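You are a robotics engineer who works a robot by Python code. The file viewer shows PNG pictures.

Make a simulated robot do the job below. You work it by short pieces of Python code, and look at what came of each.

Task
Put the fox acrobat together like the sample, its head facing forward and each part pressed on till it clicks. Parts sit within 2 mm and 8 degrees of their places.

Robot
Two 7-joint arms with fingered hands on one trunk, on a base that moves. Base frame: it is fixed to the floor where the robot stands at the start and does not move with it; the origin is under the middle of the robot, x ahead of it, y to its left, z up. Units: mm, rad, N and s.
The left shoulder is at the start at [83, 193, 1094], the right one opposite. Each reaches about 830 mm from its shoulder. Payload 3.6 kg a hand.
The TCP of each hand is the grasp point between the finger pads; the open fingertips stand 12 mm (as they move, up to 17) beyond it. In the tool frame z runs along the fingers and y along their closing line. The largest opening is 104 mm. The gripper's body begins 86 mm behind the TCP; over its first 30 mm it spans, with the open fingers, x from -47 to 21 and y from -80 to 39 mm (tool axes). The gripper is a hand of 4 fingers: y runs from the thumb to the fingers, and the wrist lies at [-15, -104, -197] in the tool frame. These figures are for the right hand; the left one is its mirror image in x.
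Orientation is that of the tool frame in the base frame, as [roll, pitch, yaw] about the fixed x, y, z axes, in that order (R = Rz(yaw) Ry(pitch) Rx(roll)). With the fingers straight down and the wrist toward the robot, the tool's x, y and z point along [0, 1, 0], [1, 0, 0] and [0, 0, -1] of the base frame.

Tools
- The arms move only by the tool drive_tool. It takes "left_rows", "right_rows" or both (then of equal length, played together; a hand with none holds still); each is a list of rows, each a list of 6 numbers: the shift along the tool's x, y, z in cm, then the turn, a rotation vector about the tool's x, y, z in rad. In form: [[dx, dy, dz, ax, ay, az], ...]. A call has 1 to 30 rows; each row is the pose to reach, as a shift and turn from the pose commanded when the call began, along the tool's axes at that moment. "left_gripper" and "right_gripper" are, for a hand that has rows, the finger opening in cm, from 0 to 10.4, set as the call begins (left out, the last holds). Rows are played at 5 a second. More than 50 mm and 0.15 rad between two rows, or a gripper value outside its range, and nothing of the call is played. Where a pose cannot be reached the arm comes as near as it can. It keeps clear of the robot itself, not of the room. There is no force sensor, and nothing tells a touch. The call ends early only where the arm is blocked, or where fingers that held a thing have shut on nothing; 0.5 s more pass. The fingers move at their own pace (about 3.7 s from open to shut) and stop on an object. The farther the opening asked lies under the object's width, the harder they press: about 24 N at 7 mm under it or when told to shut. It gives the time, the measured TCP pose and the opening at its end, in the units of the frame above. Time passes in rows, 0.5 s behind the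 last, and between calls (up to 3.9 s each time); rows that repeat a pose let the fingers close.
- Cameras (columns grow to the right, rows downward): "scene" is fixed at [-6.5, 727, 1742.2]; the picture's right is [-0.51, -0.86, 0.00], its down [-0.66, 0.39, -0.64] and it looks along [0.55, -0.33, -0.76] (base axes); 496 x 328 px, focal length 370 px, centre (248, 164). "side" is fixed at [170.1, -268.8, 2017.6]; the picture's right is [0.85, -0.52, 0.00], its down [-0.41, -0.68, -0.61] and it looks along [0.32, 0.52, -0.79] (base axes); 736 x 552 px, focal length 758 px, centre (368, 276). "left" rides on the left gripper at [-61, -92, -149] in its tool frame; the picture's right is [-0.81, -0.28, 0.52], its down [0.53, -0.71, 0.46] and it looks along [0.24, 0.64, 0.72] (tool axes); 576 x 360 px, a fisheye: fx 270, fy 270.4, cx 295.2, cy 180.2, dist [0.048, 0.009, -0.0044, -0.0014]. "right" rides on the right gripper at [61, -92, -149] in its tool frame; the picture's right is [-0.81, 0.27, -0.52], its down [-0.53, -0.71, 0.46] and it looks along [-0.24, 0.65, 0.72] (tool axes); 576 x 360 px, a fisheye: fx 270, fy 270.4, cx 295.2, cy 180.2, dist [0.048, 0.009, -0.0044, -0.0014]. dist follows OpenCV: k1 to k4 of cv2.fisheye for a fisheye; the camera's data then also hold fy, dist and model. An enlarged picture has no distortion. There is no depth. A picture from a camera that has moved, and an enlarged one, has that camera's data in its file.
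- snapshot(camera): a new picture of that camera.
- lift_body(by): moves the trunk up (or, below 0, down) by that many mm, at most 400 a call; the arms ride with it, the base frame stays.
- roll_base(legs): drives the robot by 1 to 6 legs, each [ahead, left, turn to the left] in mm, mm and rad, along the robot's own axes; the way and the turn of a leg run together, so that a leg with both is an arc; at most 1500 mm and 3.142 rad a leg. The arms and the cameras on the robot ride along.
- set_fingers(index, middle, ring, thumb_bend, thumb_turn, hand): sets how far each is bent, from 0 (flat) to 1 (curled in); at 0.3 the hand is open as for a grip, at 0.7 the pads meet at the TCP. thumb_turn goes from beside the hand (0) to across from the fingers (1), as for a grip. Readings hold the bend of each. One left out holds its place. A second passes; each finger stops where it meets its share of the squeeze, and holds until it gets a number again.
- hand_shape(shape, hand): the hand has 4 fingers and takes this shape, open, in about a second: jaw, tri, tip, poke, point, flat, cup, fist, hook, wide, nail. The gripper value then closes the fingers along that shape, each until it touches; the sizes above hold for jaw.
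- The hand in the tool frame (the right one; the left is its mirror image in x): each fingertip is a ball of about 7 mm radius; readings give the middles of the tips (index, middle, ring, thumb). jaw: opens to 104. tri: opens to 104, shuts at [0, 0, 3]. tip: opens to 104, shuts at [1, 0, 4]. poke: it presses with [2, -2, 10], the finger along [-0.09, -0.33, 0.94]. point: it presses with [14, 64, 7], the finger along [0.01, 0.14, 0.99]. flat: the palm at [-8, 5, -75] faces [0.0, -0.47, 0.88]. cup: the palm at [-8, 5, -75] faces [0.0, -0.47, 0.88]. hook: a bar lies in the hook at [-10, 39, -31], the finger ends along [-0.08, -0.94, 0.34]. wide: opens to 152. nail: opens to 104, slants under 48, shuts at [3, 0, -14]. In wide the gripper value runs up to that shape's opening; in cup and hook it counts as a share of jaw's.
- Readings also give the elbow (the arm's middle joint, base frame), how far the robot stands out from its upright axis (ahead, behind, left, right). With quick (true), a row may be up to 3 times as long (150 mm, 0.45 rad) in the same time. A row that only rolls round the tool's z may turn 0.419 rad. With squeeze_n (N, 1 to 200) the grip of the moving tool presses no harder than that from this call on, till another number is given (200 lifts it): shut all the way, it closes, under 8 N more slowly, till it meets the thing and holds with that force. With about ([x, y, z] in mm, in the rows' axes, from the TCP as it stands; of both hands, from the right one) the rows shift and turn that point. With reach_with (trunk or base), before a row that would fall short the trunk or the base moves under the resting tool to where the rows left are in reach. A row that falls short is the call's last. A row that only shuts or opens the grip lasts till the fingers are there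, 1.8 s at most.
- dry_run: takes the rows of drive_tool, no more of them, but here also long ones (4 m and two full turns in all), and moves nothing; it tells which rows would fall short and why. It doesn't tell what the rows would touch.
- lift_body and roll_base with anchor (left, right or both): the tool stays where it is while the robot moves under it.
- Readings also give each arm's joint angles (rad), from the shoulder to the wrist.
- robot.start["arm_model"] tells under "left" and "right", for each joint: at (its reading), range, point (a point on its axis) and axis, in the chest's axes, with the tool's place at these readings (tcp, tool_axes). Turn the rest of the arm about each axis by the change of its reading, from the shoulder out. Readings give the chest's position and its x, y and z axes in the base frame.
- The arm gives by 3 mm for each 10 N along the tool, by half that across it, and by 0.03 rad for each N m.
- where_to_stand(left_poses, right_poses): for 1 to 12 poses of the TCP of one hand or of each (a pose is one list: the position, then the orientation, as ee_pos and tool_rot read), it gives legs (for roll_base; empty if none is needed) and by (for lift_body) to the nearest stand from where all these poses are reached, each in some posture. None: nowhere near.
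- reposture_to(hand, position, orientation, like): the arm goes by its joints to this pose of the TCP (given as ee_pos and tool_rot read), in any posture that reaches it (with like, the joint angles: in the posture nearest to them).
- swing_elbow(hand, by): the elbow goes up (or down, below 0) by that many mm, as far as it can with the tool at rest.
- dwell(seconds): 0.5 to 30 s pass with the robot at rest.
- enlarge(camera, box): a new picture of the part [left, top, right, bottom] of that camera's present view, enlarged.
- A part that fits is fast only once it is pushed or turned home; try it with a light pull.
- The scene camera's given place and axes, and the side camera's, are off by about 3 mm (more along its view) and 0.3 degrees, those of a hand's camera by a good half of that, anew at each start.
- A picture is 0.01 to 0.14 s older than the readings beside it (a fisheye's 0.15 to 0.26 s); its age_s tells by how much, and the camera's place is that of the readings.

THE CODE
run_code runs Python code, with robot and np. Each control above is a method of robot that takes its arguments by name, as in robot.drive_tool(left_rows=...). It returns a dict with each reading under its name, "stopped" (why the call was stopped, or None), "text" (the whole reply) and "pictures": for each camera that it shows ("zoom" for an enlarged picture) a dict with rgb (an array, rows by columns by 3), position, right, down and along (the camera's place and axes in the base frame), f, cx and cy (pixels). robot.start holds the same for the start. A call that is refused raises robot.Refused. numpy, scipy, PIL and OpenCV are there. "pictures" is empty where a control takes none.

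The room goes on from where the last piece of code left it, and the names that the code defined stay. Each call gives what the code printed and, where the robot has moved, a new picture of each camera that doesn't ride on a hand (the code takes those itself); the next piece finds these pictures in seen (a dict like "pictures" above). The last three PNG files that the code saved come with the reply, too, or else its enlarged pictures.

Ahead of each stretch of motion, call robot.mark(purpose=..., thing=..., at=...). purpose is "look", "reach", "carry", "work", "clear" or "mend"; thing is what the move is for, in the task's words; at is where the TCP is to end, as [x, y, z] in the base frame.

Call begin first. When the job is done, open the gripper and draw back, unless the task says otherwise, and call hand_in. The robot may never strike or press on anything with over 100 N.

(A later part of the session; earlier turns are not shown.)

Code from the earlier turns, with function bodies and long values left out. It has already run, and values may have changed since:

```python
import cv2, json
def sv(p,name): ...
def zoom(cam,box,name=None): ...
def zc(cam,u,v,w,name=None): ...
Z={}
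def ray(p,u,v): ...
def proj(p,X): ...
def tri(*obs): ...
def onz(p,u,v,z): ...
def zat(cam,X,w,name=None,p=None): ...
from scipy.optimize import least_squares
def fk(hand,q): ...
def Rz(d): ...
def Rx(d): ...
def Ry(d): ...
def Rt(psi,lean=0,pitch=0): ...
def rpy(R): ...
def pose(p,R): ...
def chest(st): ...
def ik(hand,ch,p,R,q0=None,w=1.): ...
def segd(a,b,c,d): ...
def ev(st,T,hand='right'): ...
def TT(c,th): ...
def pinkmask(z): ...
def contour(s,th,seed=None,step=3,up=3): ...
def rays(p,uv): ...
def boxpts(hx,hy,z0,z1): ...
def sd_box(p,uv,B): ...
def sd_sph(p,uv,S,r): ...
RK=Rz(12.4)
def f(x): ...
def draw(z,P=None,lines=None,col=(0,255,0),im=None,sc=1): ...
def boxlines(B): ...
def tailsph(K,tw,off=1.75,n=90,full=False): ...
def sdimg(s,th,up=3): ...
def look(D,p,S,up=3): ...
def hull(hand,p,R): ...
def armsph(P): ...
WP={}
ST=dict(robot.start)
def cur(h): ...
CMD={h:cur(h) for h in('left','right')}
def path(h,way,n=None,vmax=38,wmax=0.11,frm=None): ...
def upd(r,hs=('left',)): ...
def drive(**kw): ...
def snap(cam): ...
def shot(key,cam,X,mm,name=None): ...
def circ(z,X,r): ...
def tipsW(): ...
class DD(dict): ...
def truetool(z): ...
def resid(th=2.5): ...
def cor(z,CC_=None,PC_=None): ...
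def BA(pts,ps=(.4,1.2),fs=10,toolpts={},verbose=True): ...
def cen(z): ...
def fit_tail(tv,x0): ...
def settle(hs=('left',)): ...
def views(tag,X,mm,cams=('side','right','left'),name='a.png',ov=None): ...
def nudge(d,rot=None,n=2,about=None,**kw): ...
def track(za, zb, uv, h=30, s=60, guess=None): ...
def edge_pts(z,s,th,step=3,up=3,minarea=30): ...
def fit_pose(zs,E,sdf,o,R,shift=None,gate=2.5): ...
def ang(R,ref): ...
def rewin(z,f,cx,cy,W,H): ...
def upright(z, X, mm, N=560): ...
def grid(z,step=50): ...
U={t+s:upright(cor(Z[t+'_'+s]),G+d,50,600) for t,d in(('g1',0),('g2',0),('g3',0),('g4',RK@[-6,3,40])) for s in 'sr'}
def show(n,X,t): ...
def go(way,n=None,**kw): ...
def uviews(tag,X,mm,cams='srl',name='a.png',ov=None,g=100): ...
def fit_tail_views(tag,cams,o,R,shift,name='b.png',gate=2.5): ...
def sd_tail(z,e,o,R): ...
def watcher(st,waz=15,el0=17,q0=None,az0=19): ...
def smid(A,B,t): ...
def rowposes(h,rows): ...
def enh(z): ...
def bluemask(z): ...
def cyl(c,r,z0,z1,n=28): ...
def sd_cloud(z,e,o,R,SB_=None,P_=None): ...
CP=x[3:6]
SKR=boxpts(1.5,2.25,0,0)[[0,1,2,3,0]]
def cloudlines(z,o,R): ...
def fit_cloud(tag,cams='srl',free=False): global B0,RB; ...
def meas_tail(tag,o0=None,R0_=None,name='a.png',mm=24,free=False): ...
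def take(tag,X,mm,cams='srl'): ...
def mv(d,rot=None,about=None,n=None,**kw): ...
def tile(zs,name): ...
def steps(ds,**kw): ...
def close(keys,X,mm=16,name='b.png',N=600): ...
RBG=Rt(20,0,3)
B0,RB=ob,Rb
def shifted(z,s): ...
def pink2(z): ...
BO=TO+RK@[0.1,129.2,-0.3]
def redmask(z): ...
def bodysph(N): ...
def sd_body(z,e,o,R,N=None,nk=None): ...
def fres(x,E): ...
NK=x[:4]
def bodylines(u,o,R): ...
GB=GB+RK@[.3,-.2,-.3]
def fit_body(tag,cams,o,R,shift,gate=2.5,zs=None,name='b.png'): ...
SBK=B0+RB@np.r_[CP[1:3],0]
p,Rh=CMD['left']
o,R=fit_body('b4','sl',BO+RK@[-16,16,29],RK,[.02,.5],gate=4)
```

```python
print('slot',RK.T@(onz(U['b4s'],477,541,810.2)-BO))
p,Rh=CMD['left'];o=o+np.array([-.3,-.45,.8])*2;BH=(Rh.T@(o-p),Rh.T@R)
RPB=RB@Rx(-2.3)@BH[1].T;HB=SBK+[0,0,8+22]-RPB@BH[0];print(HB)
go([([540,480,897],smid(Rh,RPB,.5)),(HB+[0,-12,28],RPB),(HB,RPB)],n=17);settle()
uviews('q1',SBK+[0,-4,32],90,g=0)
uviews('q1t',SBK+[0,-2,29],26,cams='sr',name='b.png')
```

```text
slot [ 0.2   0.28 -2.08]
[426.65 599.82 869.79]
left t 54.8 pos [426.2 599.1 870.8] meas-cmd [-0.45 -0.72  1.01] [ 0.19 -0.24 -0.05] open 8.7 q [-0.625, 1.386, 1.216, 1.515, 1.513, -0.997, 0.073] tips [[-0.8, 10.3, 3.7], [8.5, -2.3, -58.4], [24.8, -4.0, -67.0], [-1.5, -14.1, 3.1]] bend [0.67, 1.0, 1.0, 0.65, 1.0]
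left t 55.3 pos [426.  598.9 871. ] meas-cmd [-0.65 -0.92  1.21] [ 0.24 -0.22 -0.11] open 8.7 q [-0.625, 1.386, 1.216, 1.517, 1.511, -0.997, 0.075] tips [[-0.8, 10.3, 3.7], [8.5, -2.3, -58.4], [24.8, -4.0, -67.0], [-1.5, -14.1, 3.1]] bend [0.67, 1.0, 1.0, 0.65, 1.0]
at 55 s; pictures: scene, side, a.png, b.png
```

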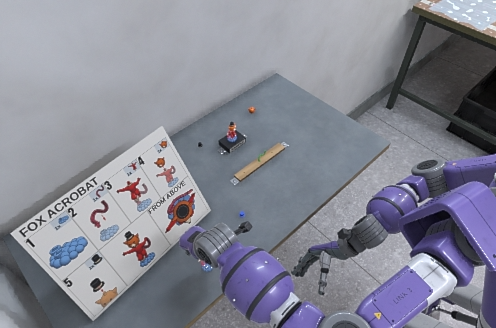

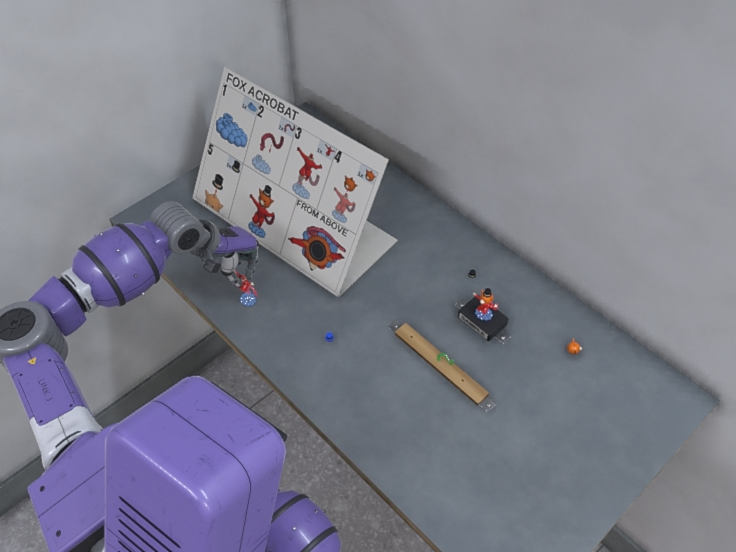

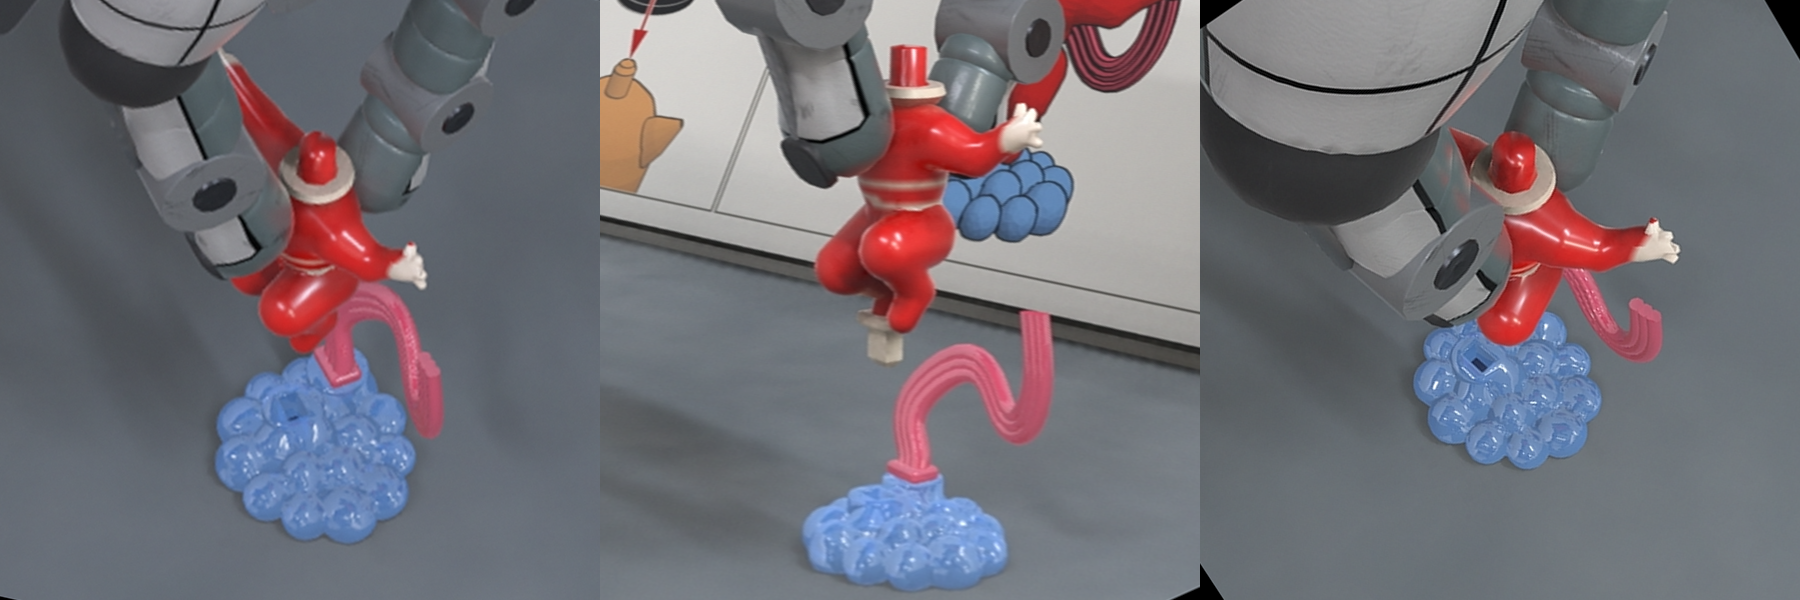

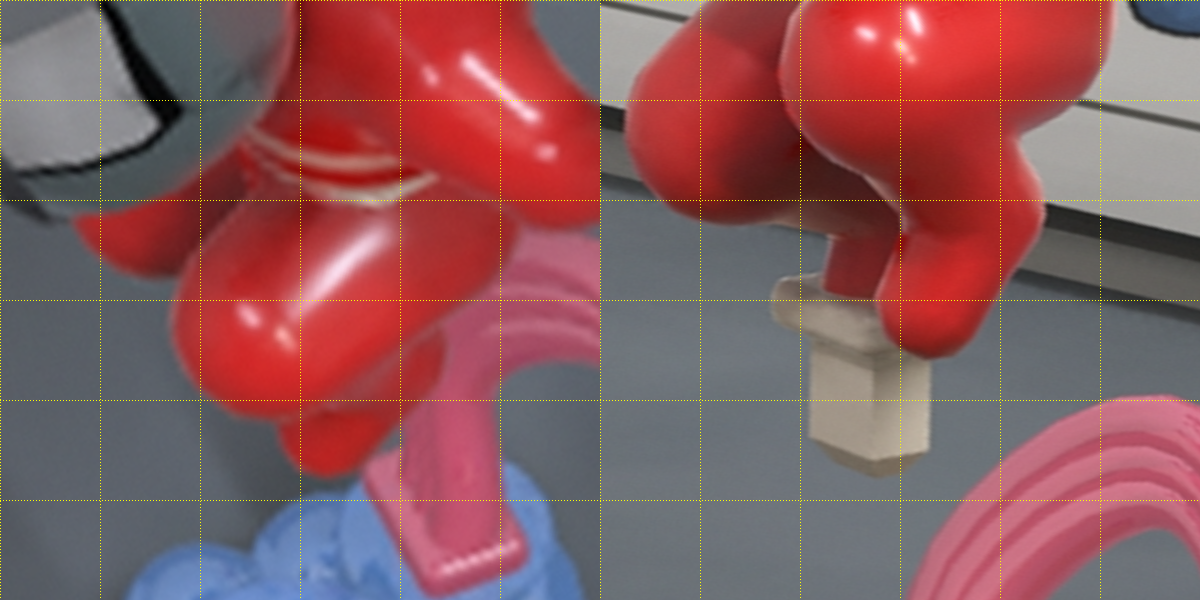

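```python
def beige(z):
    im=cv2.GaussianBlur(z['rgb'].astype(np.float32),(0,0),0.7);return np.where(im[...,0]-im[...,1]<35,im[...,0]-im[...,2],-30).astype(np.float32)
TEN2=np.vstack([boxpts(1.5,2.3,-7.2,-1.8),boxpts(1,1.8,-8,-8)[:4]])
def meas_body(tag,o0=None,R0_=None,name='a.png',mm=24,free=False):
    zs,ob,Rb=fit_cloud(tag,free=free);p,Rh=CMD['left'];sk=ob+Rb@np.r_[CP[1:3],0]
    if o0 is None: o0,R0_=p+Rh@BH[0],Rh@BH[1]
    o,R=fit_body(tag,'',o0,R0_,[.002,.002,.1],3.5,zs,None)
    Rt_=R@Rx(2.3);ot=o+R@[.2,.2,0];z=zs[1]
    print('model tip',Rb.T@(ot+Rt_@[0,0,-8]-sk))
    try:
        e=edge_pts(z,beige(z),2,step=1);d=np.zeros(2)
        for g in(1.2,.4):
            sd=lambda d,e:sd_box(z,e,TEN2@Rt_.T+ot+d[0]*z['right']+d[1]*z['down'])
            lo=(ot+Rt_@[0,0,-3.6]-z['position']);_,dd=rays(z,e);e2=e[(np.abs(sd(d,e))<g)&(dd[:,2]<lo[2]/np.linalg.norm(lo))]
            d=least_squares(lambda d:np.r_[sd(d,e2),.1*d],d,loss='soft_l1',f_scale=.08).x
        v=d[0]*z['right']+d[1]*z['down'];a=(ot-z['position']);a/=np.linalg.norm(a);v-=a*(v@a);print('tenon corr',Rb.T@v,len(e2))
    except Exception as ex: v=np.zeros(3)
    tip=Rb.T@(ot+v+Rt_@[0,0,-8]-sk);print('TIP rel socket',tip,'tilt',ang(Rt_,Rb),'neck',Rb.T@(o+R@NK[:3]-ob))
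    u=upright(z,(sk+ot)/2,mm,600);ims=[dict(rgb=draw(u,None,[cyl([0,0],CP[0],0,0)@Rb.T+sk,SKR@Rb.T+sk]+boxlines(TEN2[:8]@Rt_.T+ot+v)))]
    for z in zs[:2]:
        u=upright(z,o+R@[0,-5,12],66,600);ims.append(dict(rgb=draw(u,None,bodylines(u,o,R)+cloudlines(u,ob,Rb))))
    tile(ims,name);return o,R,ob,Rb,tip
take('q1',SBK+[0,-4,30],105)
o,R,ob,Rb,tip=meas_body('q1',mm=42)
```

```text
cloud [432.78 607.15 806.87] moved [-0.08 -0.08 -0.  ] [-0.    0.    0.07] rms 0.074 [145, 68, 115] sh [-0.    0.   -0.92  1.19 -1.9  -0.  ]
fit rms 0.169 [108, 135, 100] shifts [ 0.   -0.    0.    0.   -0.11 -0.05]
model tip [ 1.12 -0.68 20.75]
tenon corr [-0.1   0.13  0.18] 50
TIP rel socket [ 1.02 -0.55 20.93] tilt [-0.26  0.91  0.74] neck [-7.82 -9.6  69.58]
at 55 s; pictures: a.png
```

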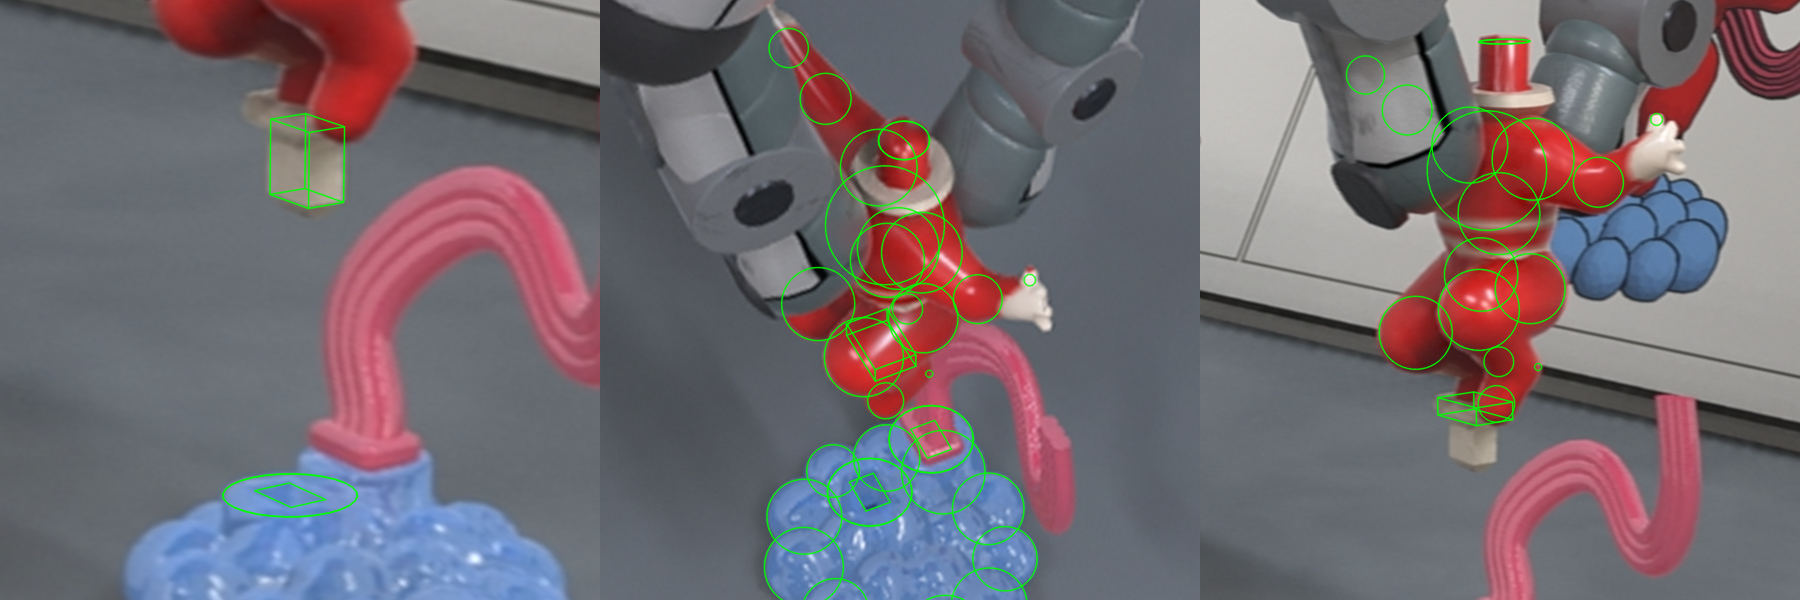

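```python
p,Rh=CMD['left'];BH=(Rh.T@(o-p),Rh.T@R)
mv(-tip+[0,0,1.6],n=5);settle()
take('q2',SBK+[0,-4,22],85)
o,R,ob,Rb,tip=meas_body('q2')
```

```text
left t 56.8 pos [426.  599.1 850.9] meas-cmd [ 0.45 -1.12  0.44] [ 0.17 -0.18 -0.05] open 8.7 q [-0.637, 1.388, 1.162, 1.511, 1.52, -0.93, 0.073] tips [[-0.8, 10.3, 3.7], [8.5, -2.3, -58.4], [24.8, -4.0, -67.0], [-1.5, -14.1, 3.1]] bend [0.67, 1.0, 1.0, 0.65, 1.0]
left t 57.3 pos [425.8 599.2 850.7] meas-cmd [ 0.25 -1.02  0.24] [ 0.17 -0.18 -0.05] open 8.7 q [-0.637, 1.388, 1.162, 1.513, 1.518, -0.93, 0.073] tips [[-0.8, 10.3, 3.7], [8.5, -2.3, -58.4], [24.8, -4.0, -67.0], [-1.5, -14.1, 3.1]] bend [0.67, 1.0, 1.0, 0.65, 1.0]
cloud [432.79 607.16 806.87] moved [-0.06 -0.07 -0.  ] [-0.    0.   -0.02] rms 0.061 [155, 86, 126] sh [ 0.    0.   -0.85  1.16 -1.23  0.63]
fit rms 0.152 [146, 123, 114] shifts [-0. -0.  0. -0. -0. -0.]
model tip [ 0.71 -0.44  0.54]
tenon corr [0.01 0.26 0.7 ] 54
TIP rel socket [ 0.72 -0.18  1.25] tilt [0.04 1.04 1.29] neck [-8.06 -9.61 49.35]
at 57 s; pictures: scene, side, a.png
```

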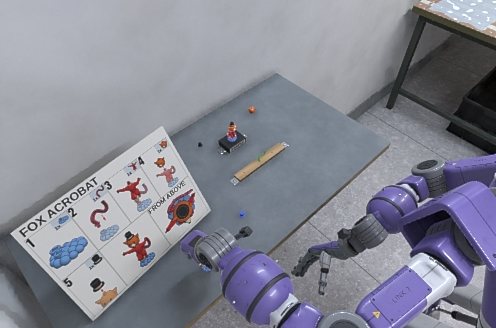

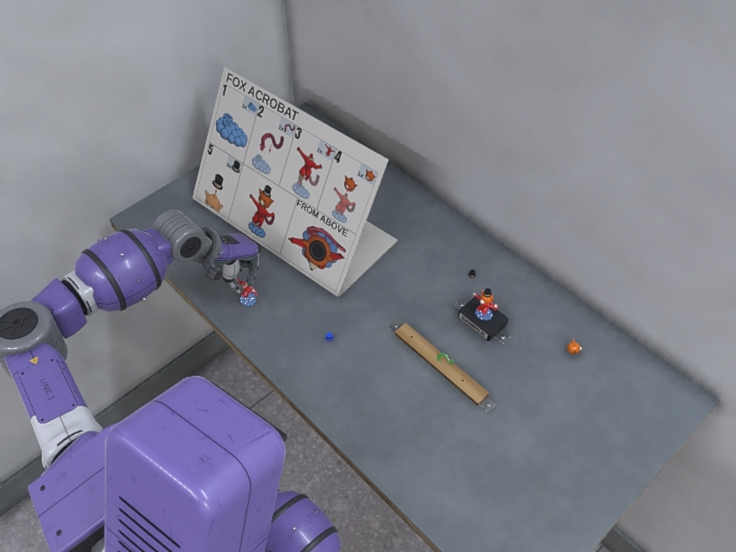

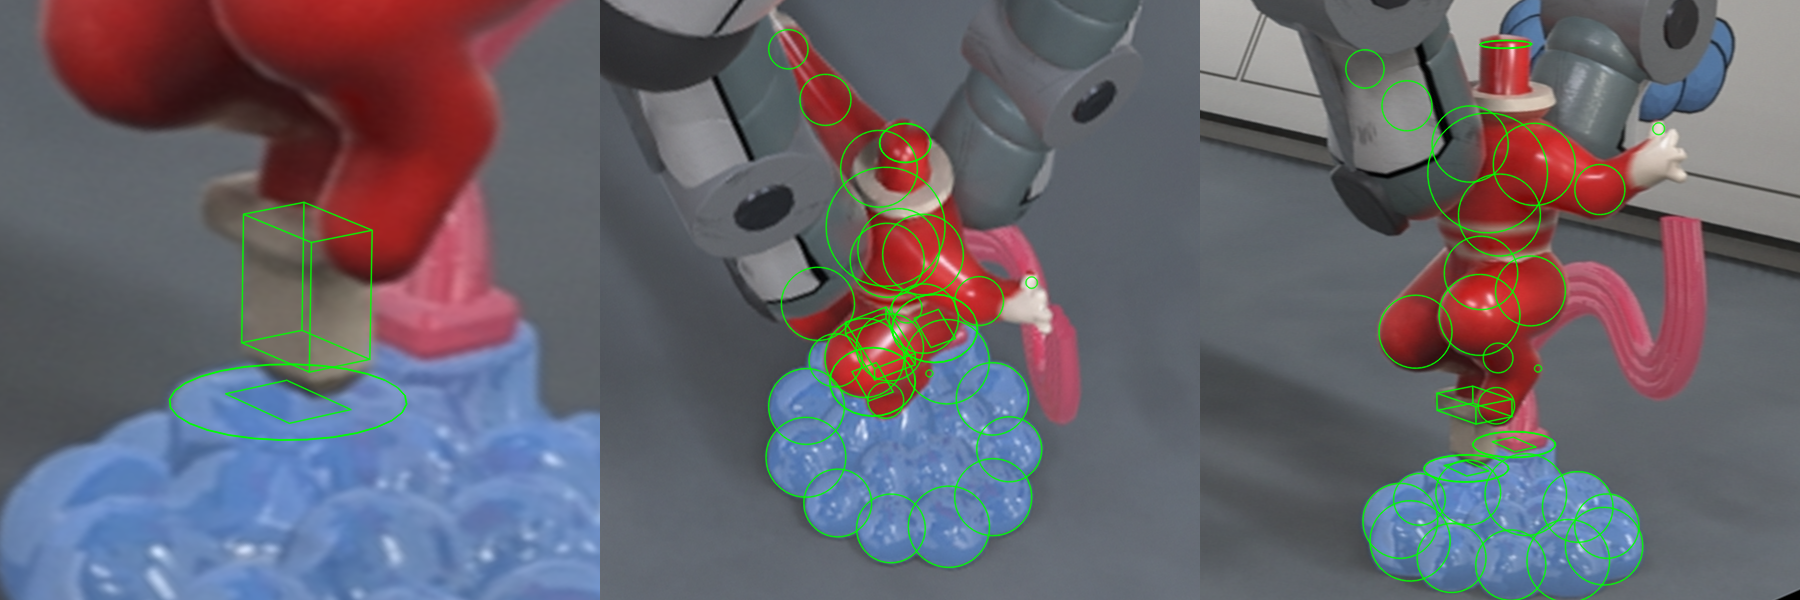

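```python
def disp(tagA,tagB,X,d0,mm=30,h=110):
    import io,contextlib
    with contextlib.redirect_stdout(io.StringIO()): za=fit_cloud(tagA)[0];zb=fit_cloud(tagB)[0]
    ob_=[]
    for a,b in list(zip(za,zb))[:2]:
        ua=upright(a,X,mm,400);ub=upright(b,X+d0,mm,400);ua=dict(ua,f=ub['f']);ob_.append((ub,*track(ua,ub,(200,200),h,50,guess=(200,200))))
    Y,r=tri(*ob_);return Y-X,r[0]
o1=HB+RPB@BH[0]
for loc,h in(([-6,-9,11],60),([-1,-8,28],70),([0,-6,37],60)):
    d,r=disp('q1','q2',o1+RB@loc,np.array([0,0,-20.]),h=h);print(RB.T@d+[1.02,-.55,20.93],r)
```

```text
[ 0.64 -0.61  0.72] [ 0. -0. -0.]
[ 0.65 -0.57  0.61] [-0.02  0.01  0.  ]
[ 0.64 -0.58  0.74] [-0.01  0.    0.  ]
at 57 s; pictures: none, as the robot has not moved
```

```python
steps([[-.6,.5,0],[-.6,.5,-.8],[-.6,.5,-1.8],[-.6,.5,-2.9]]);settle()
take('q3',SBK+[0,-4,22],85)
o,R,ob,Rb,tip=meas_body('q3',o-[0,0,2.3],R)
```

```text
left t 58.4 pos [424.8 600.1 848.8] meas-cmd [-0.09 -0.53  1.24] [ 0.04 -0.34 -0.16] open 8.7 q [-0.637, 1.386, 1.155, 1.511, 1.52, -0.923, 0.07] tips [[-0.8, 10.3, 3.7], [8.5, -2.3, -58.4], [24.8, -4.0, -67.0], [-1.5, -14.1, 3.1]] bend [0.67, 1.0, 1.0, 0.65, 1.0]
left t 58.9 pos [424.8 600.1 848.8] meas-cmd [-0.09 -0.53  1.24] [ 0.23 -0.16 -0.11] open 8.7 q [-0.637, 1.386, 1.155, 1.511, 1.52, -0.923, 0.07] tips [[-0.8, 10.3, 3.7], [8.5, -2.3, -58.4], [24.8, -4.0, -67.0], [-1.5, -14.1, 3.1]] bend [0.67, 1.0, 1.0, 0.65, 1.0]
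cloud [432.41 607.25 806.87] moved [-0.44  0.02  0.  ] [-0.    0.    0.41] rms 0.068 [163, 86, 123] sh [ 0.   -0.   -0.75  1.2  -2.11  0.48]
fit rms 0.157 [141, 122, 96] shifts [-0.   -0.    0.   -0.   -0.01  0.14]
model tip [-0.03  0.43 -1.86]
tenon corr [0.38 0.37 1.64] 44
TIP rel socket [ 0.36  0.8  -0.21] tilt [0.6  1.7  1.83] neck [-8.19 -9.2  46.88]
at 59 s; pictures: scene, side, a.png
```

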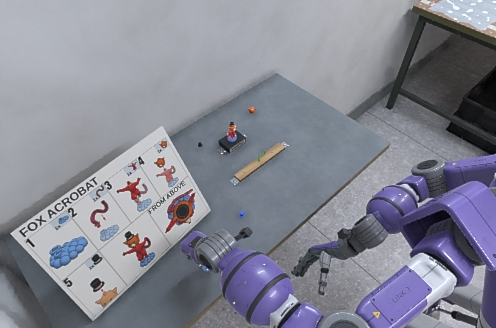

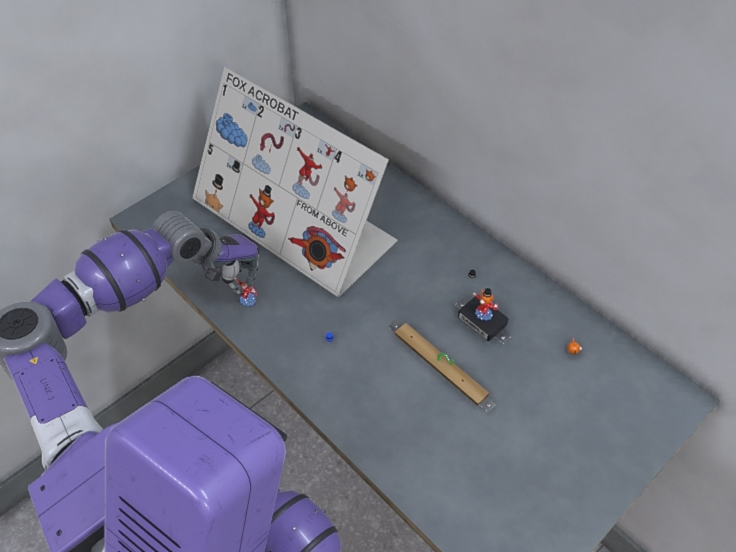

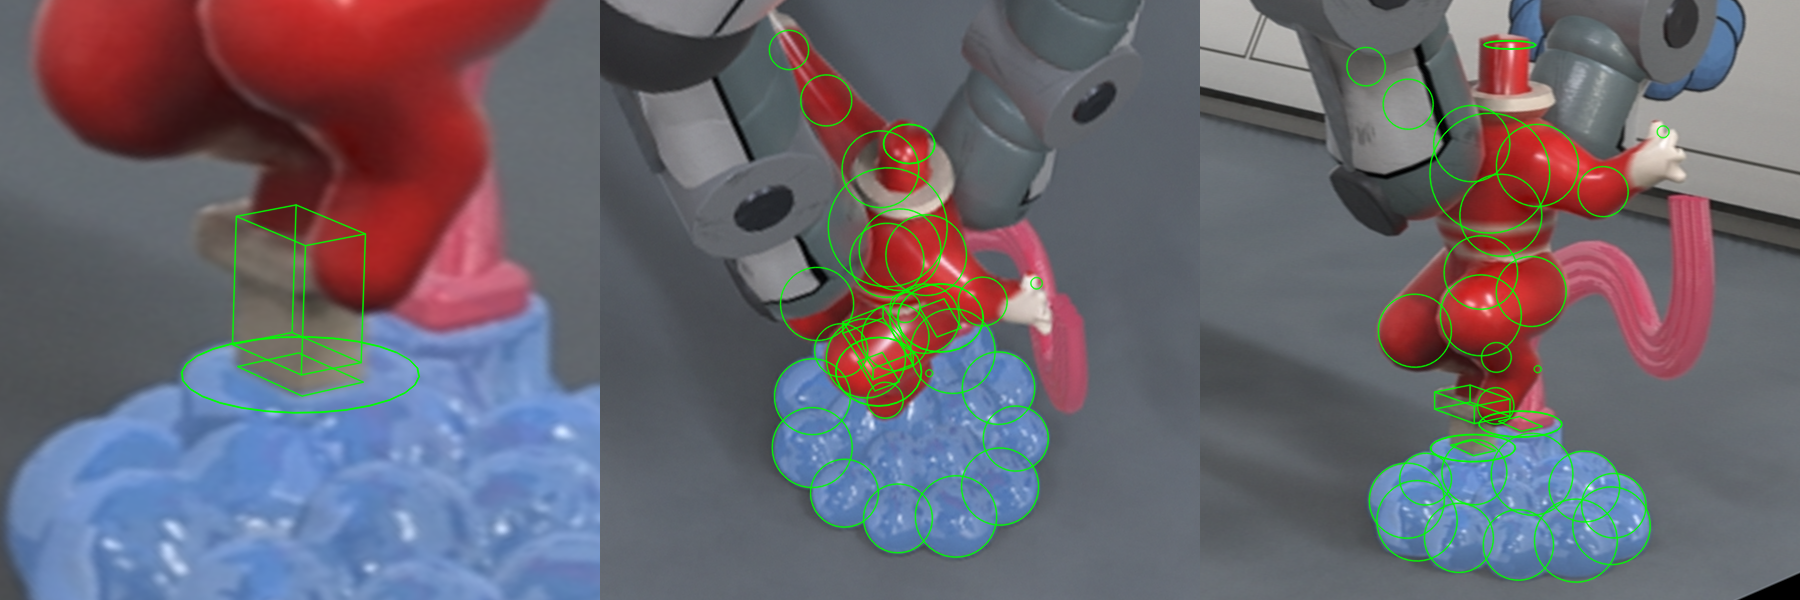

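```python
d,r=disp('q1','q3',o1+RB@[-6,-9,11],np.array([0,0,-22.]),h=60);print(RB.T@d+[1.02,-.55,20.93])
Bq=B0.copy();B0,RB=ob,Rb
robot.mark(purpose='work',thing='red body',at=[float(v) for v in CMD['left'][0]-[0,0,5]])
steps([[0,0,-1.2],[0,0,-2.4],[0,0,-3.6],[0,0,-4.8]]);settle()
take('q4',SBK+[0,-4,20],85)
o,R,ob,Rb,tip=meas_body('q4',o-[0,0,3.5],RB@Rx(-2.3),free=True)
def btip(tag,dz):
    for loc in([-6,-9,11],[0,-6,37]):
        d,r=disp('q1',tag,o1+RB@loc,np.array([-1,0,dz]),h=60);print('track',RB.T@(d-(ob-Bq))+[1.02,-.55,20.93])
btip('q4',-26);close(['q3_r','q4_r'],SBK+[0,0,2],24,N=700)
```

```text
[-0.17  0.13 -1.69]
left t 59.9 pos [424.9 600.1 845.1] meas-cmd [ 0.01 -0.53  2.34] [ 0.09 -0.32  0.07] open 8.8 q [-0.641, 1.386, 1.143, 1.51, 1.524, -0.908, 0.07] tips [[-1.3, 9.3, 3.2], [8.5, -2.3, -58.4], [24.8, -4.0, -67.0], [-1.5, -14.1, 3.1]] bend [0.67, 1.0, 1.0, 0.65, 1.0]
left t 60.4 pos [424.7 600.2 844.7] meas-cmd [-0.19 -0.43  1.94] [ 0.21 -0.11 -0.11] open 8.8 q [-0.641, 1.386, 1.143, 1.51, 1.524, -0.908, 0.07] tips [[-1.3, 9.3, 3.2], [8.5, -2.3, -58.4], [24.8, -4.0, -67.0], [-1.5, -14.1, 3.1]] bend [0.67, 1.0, 1.0, 0.65, 1.0]
cloud [432.59 606.89 806.87] moved [ 0.19 -0.36  0.  ] [-0.21  0.15  0.77] rms 0.062 [142, 85, 116] sh [ 0.   -0.   -0.82  1.31 -2.06 -0.81]
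fit rms 0.151 [158, 134, 121] shifts [-0.   -0.    0.   -0.   -0.14 -0.01]
model tip [ 0.23 -0.   -5.87]
tenon corr [0. 0. 0.] 0
TIP rel socket [ 0.23 -0.   -5.87] tilt [-0.39 -0.09  0.95] neck [-9.54 -8.81 42.97]
track [ 0.14  0.   -5.87]
track [-0.39  0.25 -5.69]
at 60 s; pictures: scene, side, a.png, b.png
```

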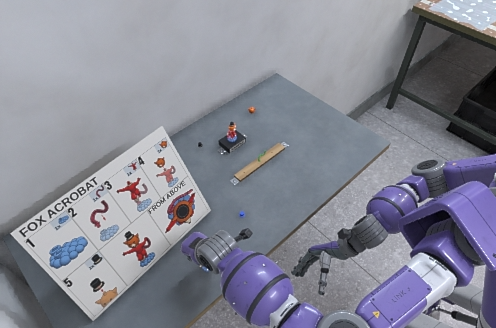

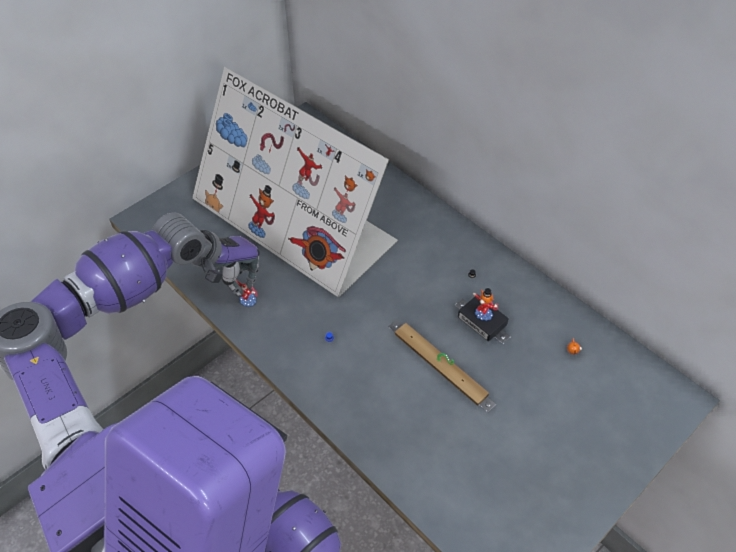

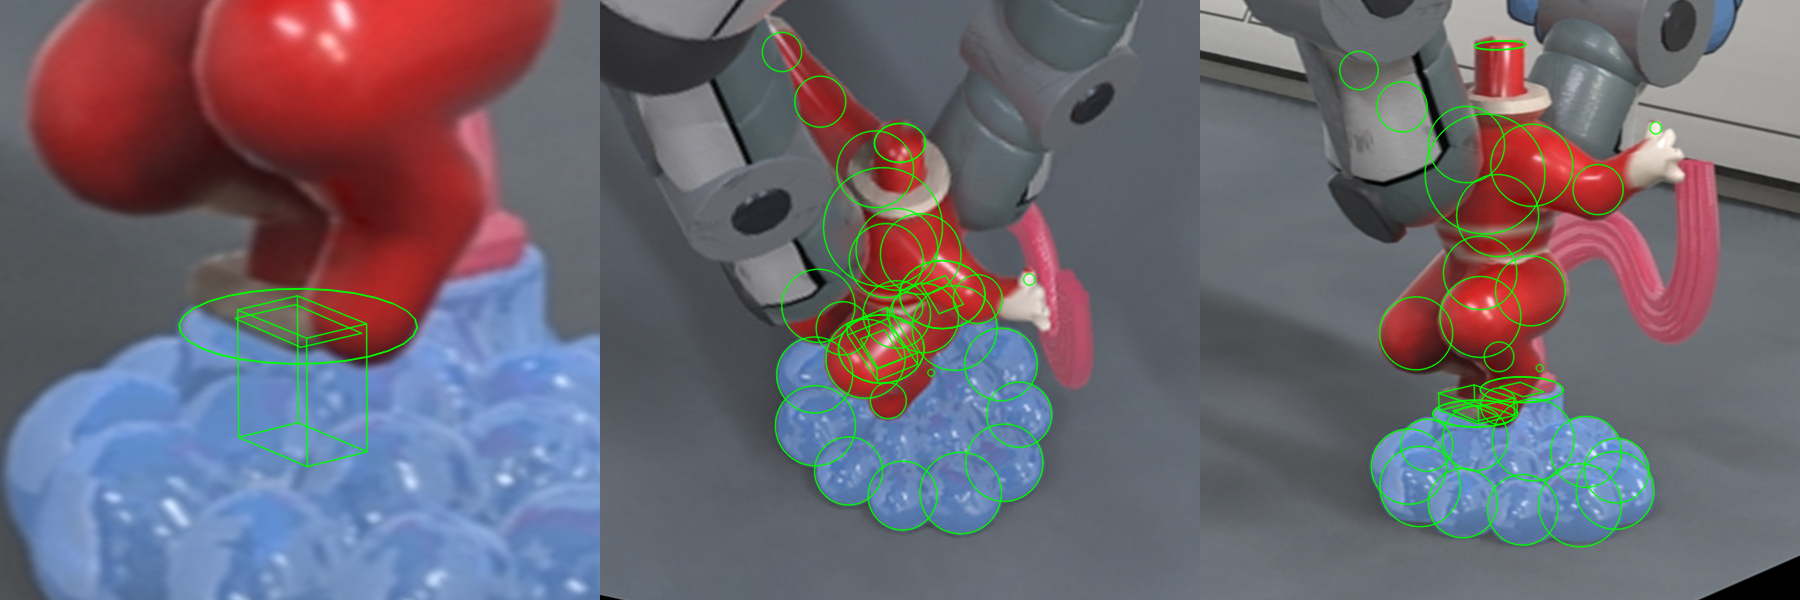

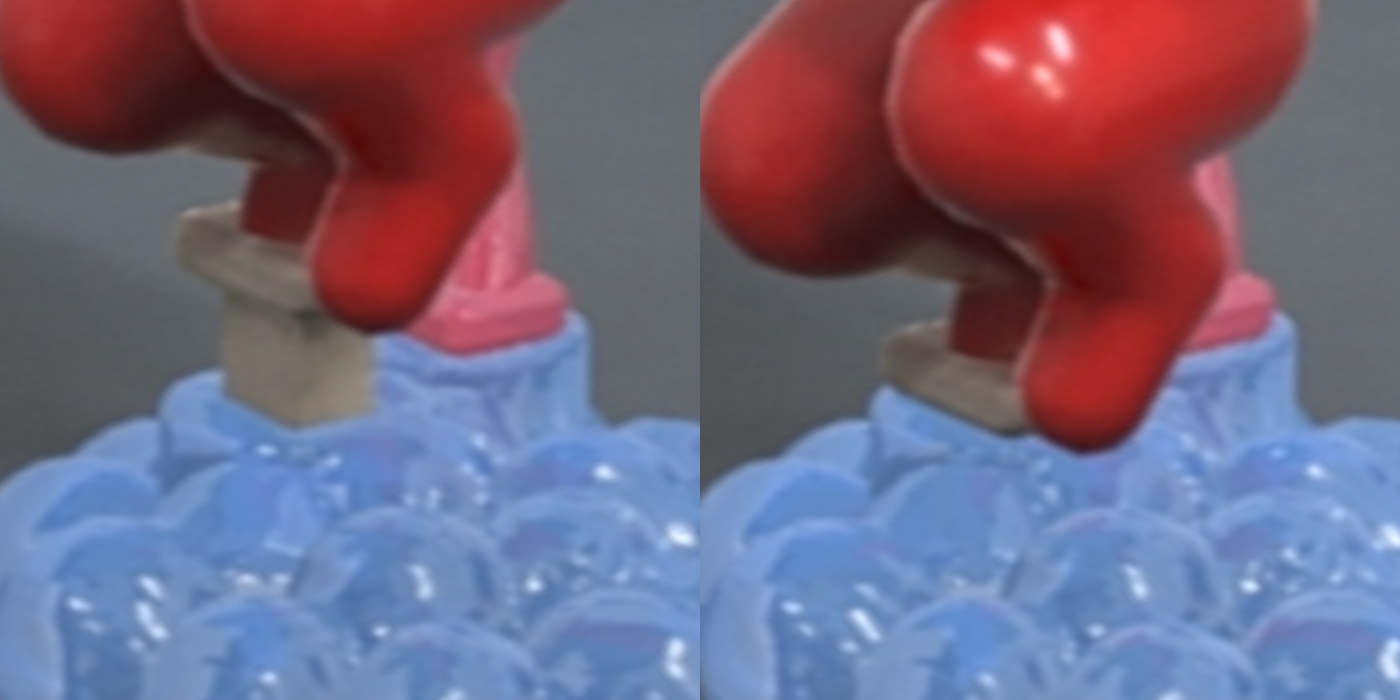

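```python
steps([[-.1,0,-1],[-.2,0,-2],[-.3,0,-2.7]]);settle()
take('q5',SBK+[0,-4,20],85)
o,R,ob,Rb,tip=meas_body('q5',o,R,free=True)
btip('q5',-26);close(['q4_r','q5_r'],SBK+[0,0,2],24,N=700)
```

```text
left t 61.1 pos [424.8 600.  843.1] meas-cmd [ 0.21 -0.58  3.04] [ 0.16 -0.36 -0.1 ] open 9.0 q [-0.641, 1.388, 1.138, 1.508, 1.524, -0.901, 0.07] tips [[-1.3, 9.3, 3.2], [8.5, -2.3, -58.4], [24.8, -4.0, -67.0], [-2.0, -14.8, 2.6]] bend [0.68, 1.0, 1.0, 0.64, 1.0]
left t 61.6 pos [424.8 600.  843.1] meas-cmd [ 0.21 -0.58  3.04] [ 0.16 -0.36 -0.04] open 9.0 q [-0.641, 1.388, 1.138, 1.508, 1.525, -0.902, 0.07] tips [[-1.3, 9.3, 3.2], [8.5, -2.3, -58.4], [24.8, -4.0, -67.0], [-2.0, -14.8, 2.6]] bend [0.68, 1.0, 1.0, 0.64, 1.0]
cloud [432.69 606.85 806.87] moved [ 0.28 -0.4  -0.  ] [-0.02  0.21  0.82] rms 0.057 [142, 86, 115] sh [-0.    0.   -0.89  1.23 -2.51 -0.09]
fit rms 0.146 [158, 133, 121] shifts [-0.   -0.    0.   -0.   -0.05  0.09]
model tip [ 0.27  0.03 -5.94]
tenon corr [0. 0. 0.] 0
TIP rel socket [ 0.27  0.03 -5.94] tilt [-0.55 -0.18  0.97] neck [-9.58 -8.64 42.92]
track [ 0.14 -0.03 -5.89]
track [-0.36  0.25 -5.77]
at 62 s; pictures: scene, side, a.png, b.png
```

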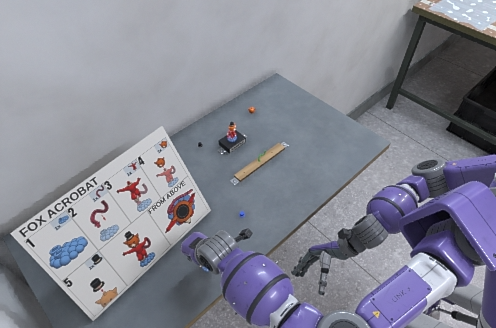

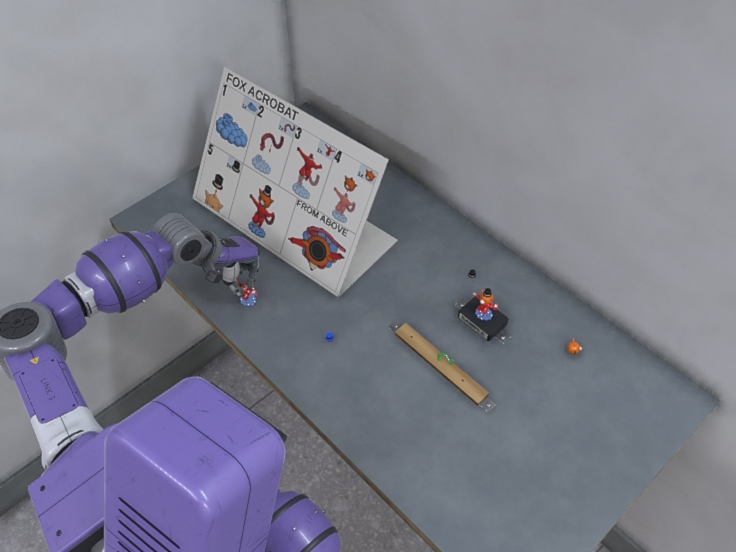

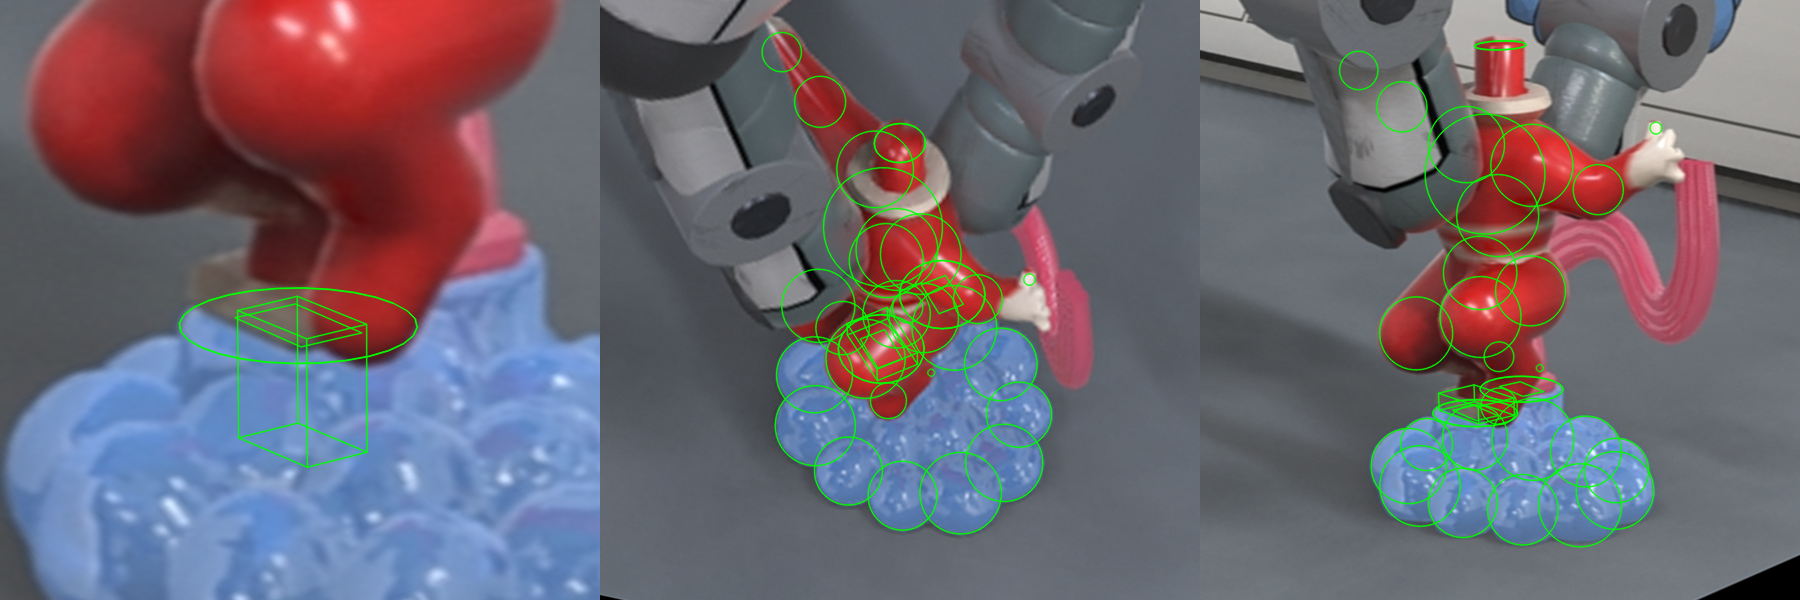

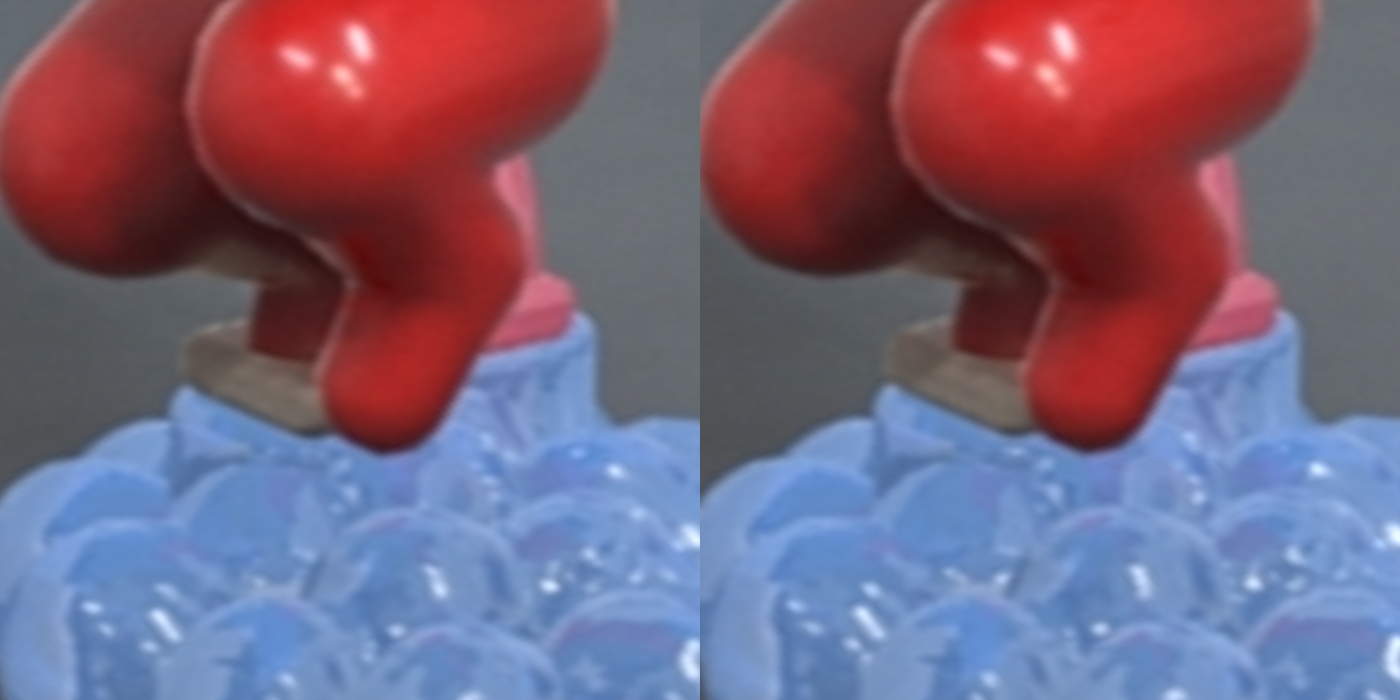

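```python
B0,RB=ob,Rz(np.degrees(np.arctan2(Rb[1,0],Rb[0,0])));BREL=(Rb.T@(o-ob),Rb.T@R);NREL=np.array([-9.56,-8.72,42.95])
NW=B0+RB@NREL;print(NW)
LT={'start':([560,520,920],Rt(40)),'m':([720,330,960],Rt(28)),'headpick':([894,174,814],Rt(28)),'m1':([720,300,950],Rt(0)),'m2':([560,470,920],Rt(-35)),'headput':([425,597,862],Rt(-63)),'m3':([620,430,930],Rt(-40)),'hatpick':([839,417,814],Rt(-10)),'hatput':([425,597,880],Rt(-30))}
Cc=np.array([425,597,852.])
for st in[(140,70,-12),(130,100,-15),(160,60,-6)]:
    ev(st,LT,'left')
    for q0 in(ST['right_joint angles'],None): WP[st,q0 is None]=watcher(st,25,9,q0,50)
```

```text
[424.7  596.67 849.82]
stand (140, 70, -12) edge dist 306
   start [-0.54  1.05  1.38  2.27  0.97 -1.55  1.01] err 0.0 margin 0.25 elbow [ 205.  543. 1032.] 
   m [-0.05  1.97  0.64  2.01  1.2  -1.32  1.49] err 0.0 margin 0.50 elbow [ 415.  494. 1194.] 
   headpick [-1.15  2.57  1.56  1.13  0.85 -1.25  1.41] err 13.1 margin 0.00 elbow [ 558.  326. 1053.] 
   m1 [-0.19  1.84  0.83  2.03  1.23 -1.12  0.98] err 0.0 margin 0.49 elbow [ 404.  512. 1155.] 
   m2 [-0.36  1.03  1.32  1.99  1.7  -1.4  -0.48] err 0.0 margin 0.52 elbow [ 215.  539. 1008.] 
   headput [-0.68  0.9   1.43  1.52  2.02 -1.67 -1.55] err 0.0 margin 0.34 elbow [ 155.  531. 1038.] [[161, 174, 253], [194, 23, 584]]
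   m3 [-0.29  1.25  1.16  1.9   1.73 -1.3  -0.44] err 0.0 margin 0.61 elbow [ 277.  549. 1040.] 
   hatpick [ 1.36  1.03 -0.56  1.19  1.13 -1.05 -0.03] err 0.0 margin 0.96 elbow [451. 466. 989.] 
   hatput [ 2.15  2.42 -1.63  1.75  2.13 -1.19 -1.11] err 0.0 margin 0.15 elbow [  97.  509. 1092.] [[173, 180, 260], [238, 20, 584]]
left short headpick 13.102406082576852
(140, 70, -12) q [ 1.53 -0.27 -1.68  1.57 -2.71  0.07 -2.41] cam [358. 255. 919.] D 355 az 79 el 11 uv [265. 233.] clear 46 35 36 tcp [409. 431. 892.] elbow [435. -77. 923.]
left short headpick 13.102406082576852
(140, 70, -12) q [ 1.43  0.19 -1.67  2.27 -1.89  0.56 -0.31] cam [405. 143. 950.] D 465 az 87 el 12 uv [108. 100.] clear 49 35 26 tcp [276. 275. 925.] elbow [ 401. -213.  888.]
stand (130, 100, -15) edge dist 309
   start [-0.58  1.03  1.41  2.33  0.96 -1.58  1.1 ] err 0.0 margin 0.19 elbow [ 213.  569. 1036.] 
   m [-0.08  1.97  0.68  2.02  1.2  -1.37  1.55] err 0.0 margin 0.49 elbow [ 429.  509. 1191.] 
   headpick [-1.15  2.57  1.56  1.1   0.85 -1.26  1.43] err 15.3 margin 0.00 elbow [ 561.  334. 1053.] 
   m1 [-0.12  1.86  0.74  2.04  1.22 -1.13  1.06] err 0.0 margin 0.48 elbow [ 418.  525. 1164.] 
   m2 [-0.38  0.99  1.35  2.07  1.67 -1.39 -0.4 ] err 0.0 margin 0.45 elbow [ 217.  562. 1005.] 
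   headput [-0.68  0.81  1.45  1.63  2.01 -1.65 -1.47] err 0.0 margin 0.36 elbow [ 144.  549. 1031.] [[155, 180, 239], [197, 30, 560]]
   m3 [-0.35  1.23  1.22  1.97  1.7  -1.28 -0.36] err 0.0 margin 0.55 elbow [ 281.  572. 1039.] 
   hatpick [ 1.33  1.07 -0.57  1.24  1.12 -1.03  0.06] err 0.0 margin 0.97 elbow [452. 488. 992.] 
   hatput [ 2.05  2.5  -1.63  1.86  2.18 -1.08 -1.1 ] err 0.1 margin 0.07 elbow [  89.  527. 1115.] [[163, 182, 246], [228, 21, 560]]
left short headpick 15.297940185527006
(130, 100, -15) q [ 1.72 -0.13 -1.84  1.69 -2.71  0.07 -1.34] cam [394. 227. 958.] D 386 az 85 el 16 uv [265. 168.] clear 48 40 54 tcp [401. 387. 864.] elbow [ 441. -112.  960.]
left short headpick 15.297940185527006
(130, 100, -15) q [ 1.66 -0.27 -1.93  1.79 -1.23  0.19 -0.83] cam [410. 288. 916.] D 316 az 87 el 12 uv [108.  82.] clear 48 41 37 tcp [277. 415. 897.] elbow [433. -69. 949.]
stand (160, 60, -6) edge dist 288
   start [-0.5   1.14  1.31  2.27  0.98 -1.53  1.03] err 0.0 margin 0.24 elbow [ 204.  546. 1039.] 
   m [-0.22  2.04  0.84  2.02  1.2  -1.33  1.5 ] err 0.0 margin 0.49 elbow [ 417.  496. 1193.] 
   headpick [-1.15  2.57  1.56  1.29  0.82 -1.25  1.45] err 35.7 margin 0.00 elbow [ 549.  359. 1051.] 
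   m1 [-0.3   1.94  0.92  2.03  1.25 -1.08  1.01] err 0.0 margin 0.48 elbow [ 404.  512. 1168.] 
   m2 [-0.38  1.13  1.27  2.    1.75 -1.33 -0.48] err 0.0 margin 0.51 elbow [ 208.  544. 1026.] 
   headput [-0.65  0.99  1.38  1.53  2.03 -1.66 -1.55] err 0.0 margin 0.35 elbow [ 154.  532. 1040.] [[159, 175, 247], [194, 23, 584]]
   m3 [-0.24  1.36  1.05  1.91  1.77 -1.24 -0.44] err 0.0 margin 0.60 elbow [ 273.  553. 1056.] 
   hatpick [-0.7   2.17  0.73  1.2   1.98 -0.46 -0.01] err 0.0 margin 0.39 elbow [ 476.  468. 1131.] 
   hatput [-0.54  0.8   1.47  1.76  1.84 -1.49 -0.97] err 0.0 margin 0.52 elbow [ 111.  503. 1006.] [[177, 173, 254], [257, 22, 584]]
left short headpick 35.70466551622691
(160, 60, -6) q [ 1.62 -0.04 -1.7   1.72 -2.71  0.08 -1.83] cam [406. 205. 948.] D 404 az 87 el 14 uv [267. 201.] clear 48 39 65 tcp [428. 377. 883.] elbow [ 490. -127.  935.]
left short headpick 35.70466551622691
(160, 60, -6) q [ 1.46  0.17 -1.4   1.91 -1.11  0.98 -1.11] cam [523. 181. 958.] D 441 az 103 el 14 uv [107.  67.] clear 44 40 90 tcp [357. 259. 932.] elbow [ 461. -190.  900.]
at 62 s; pictures: none, as the robot has not moved
```

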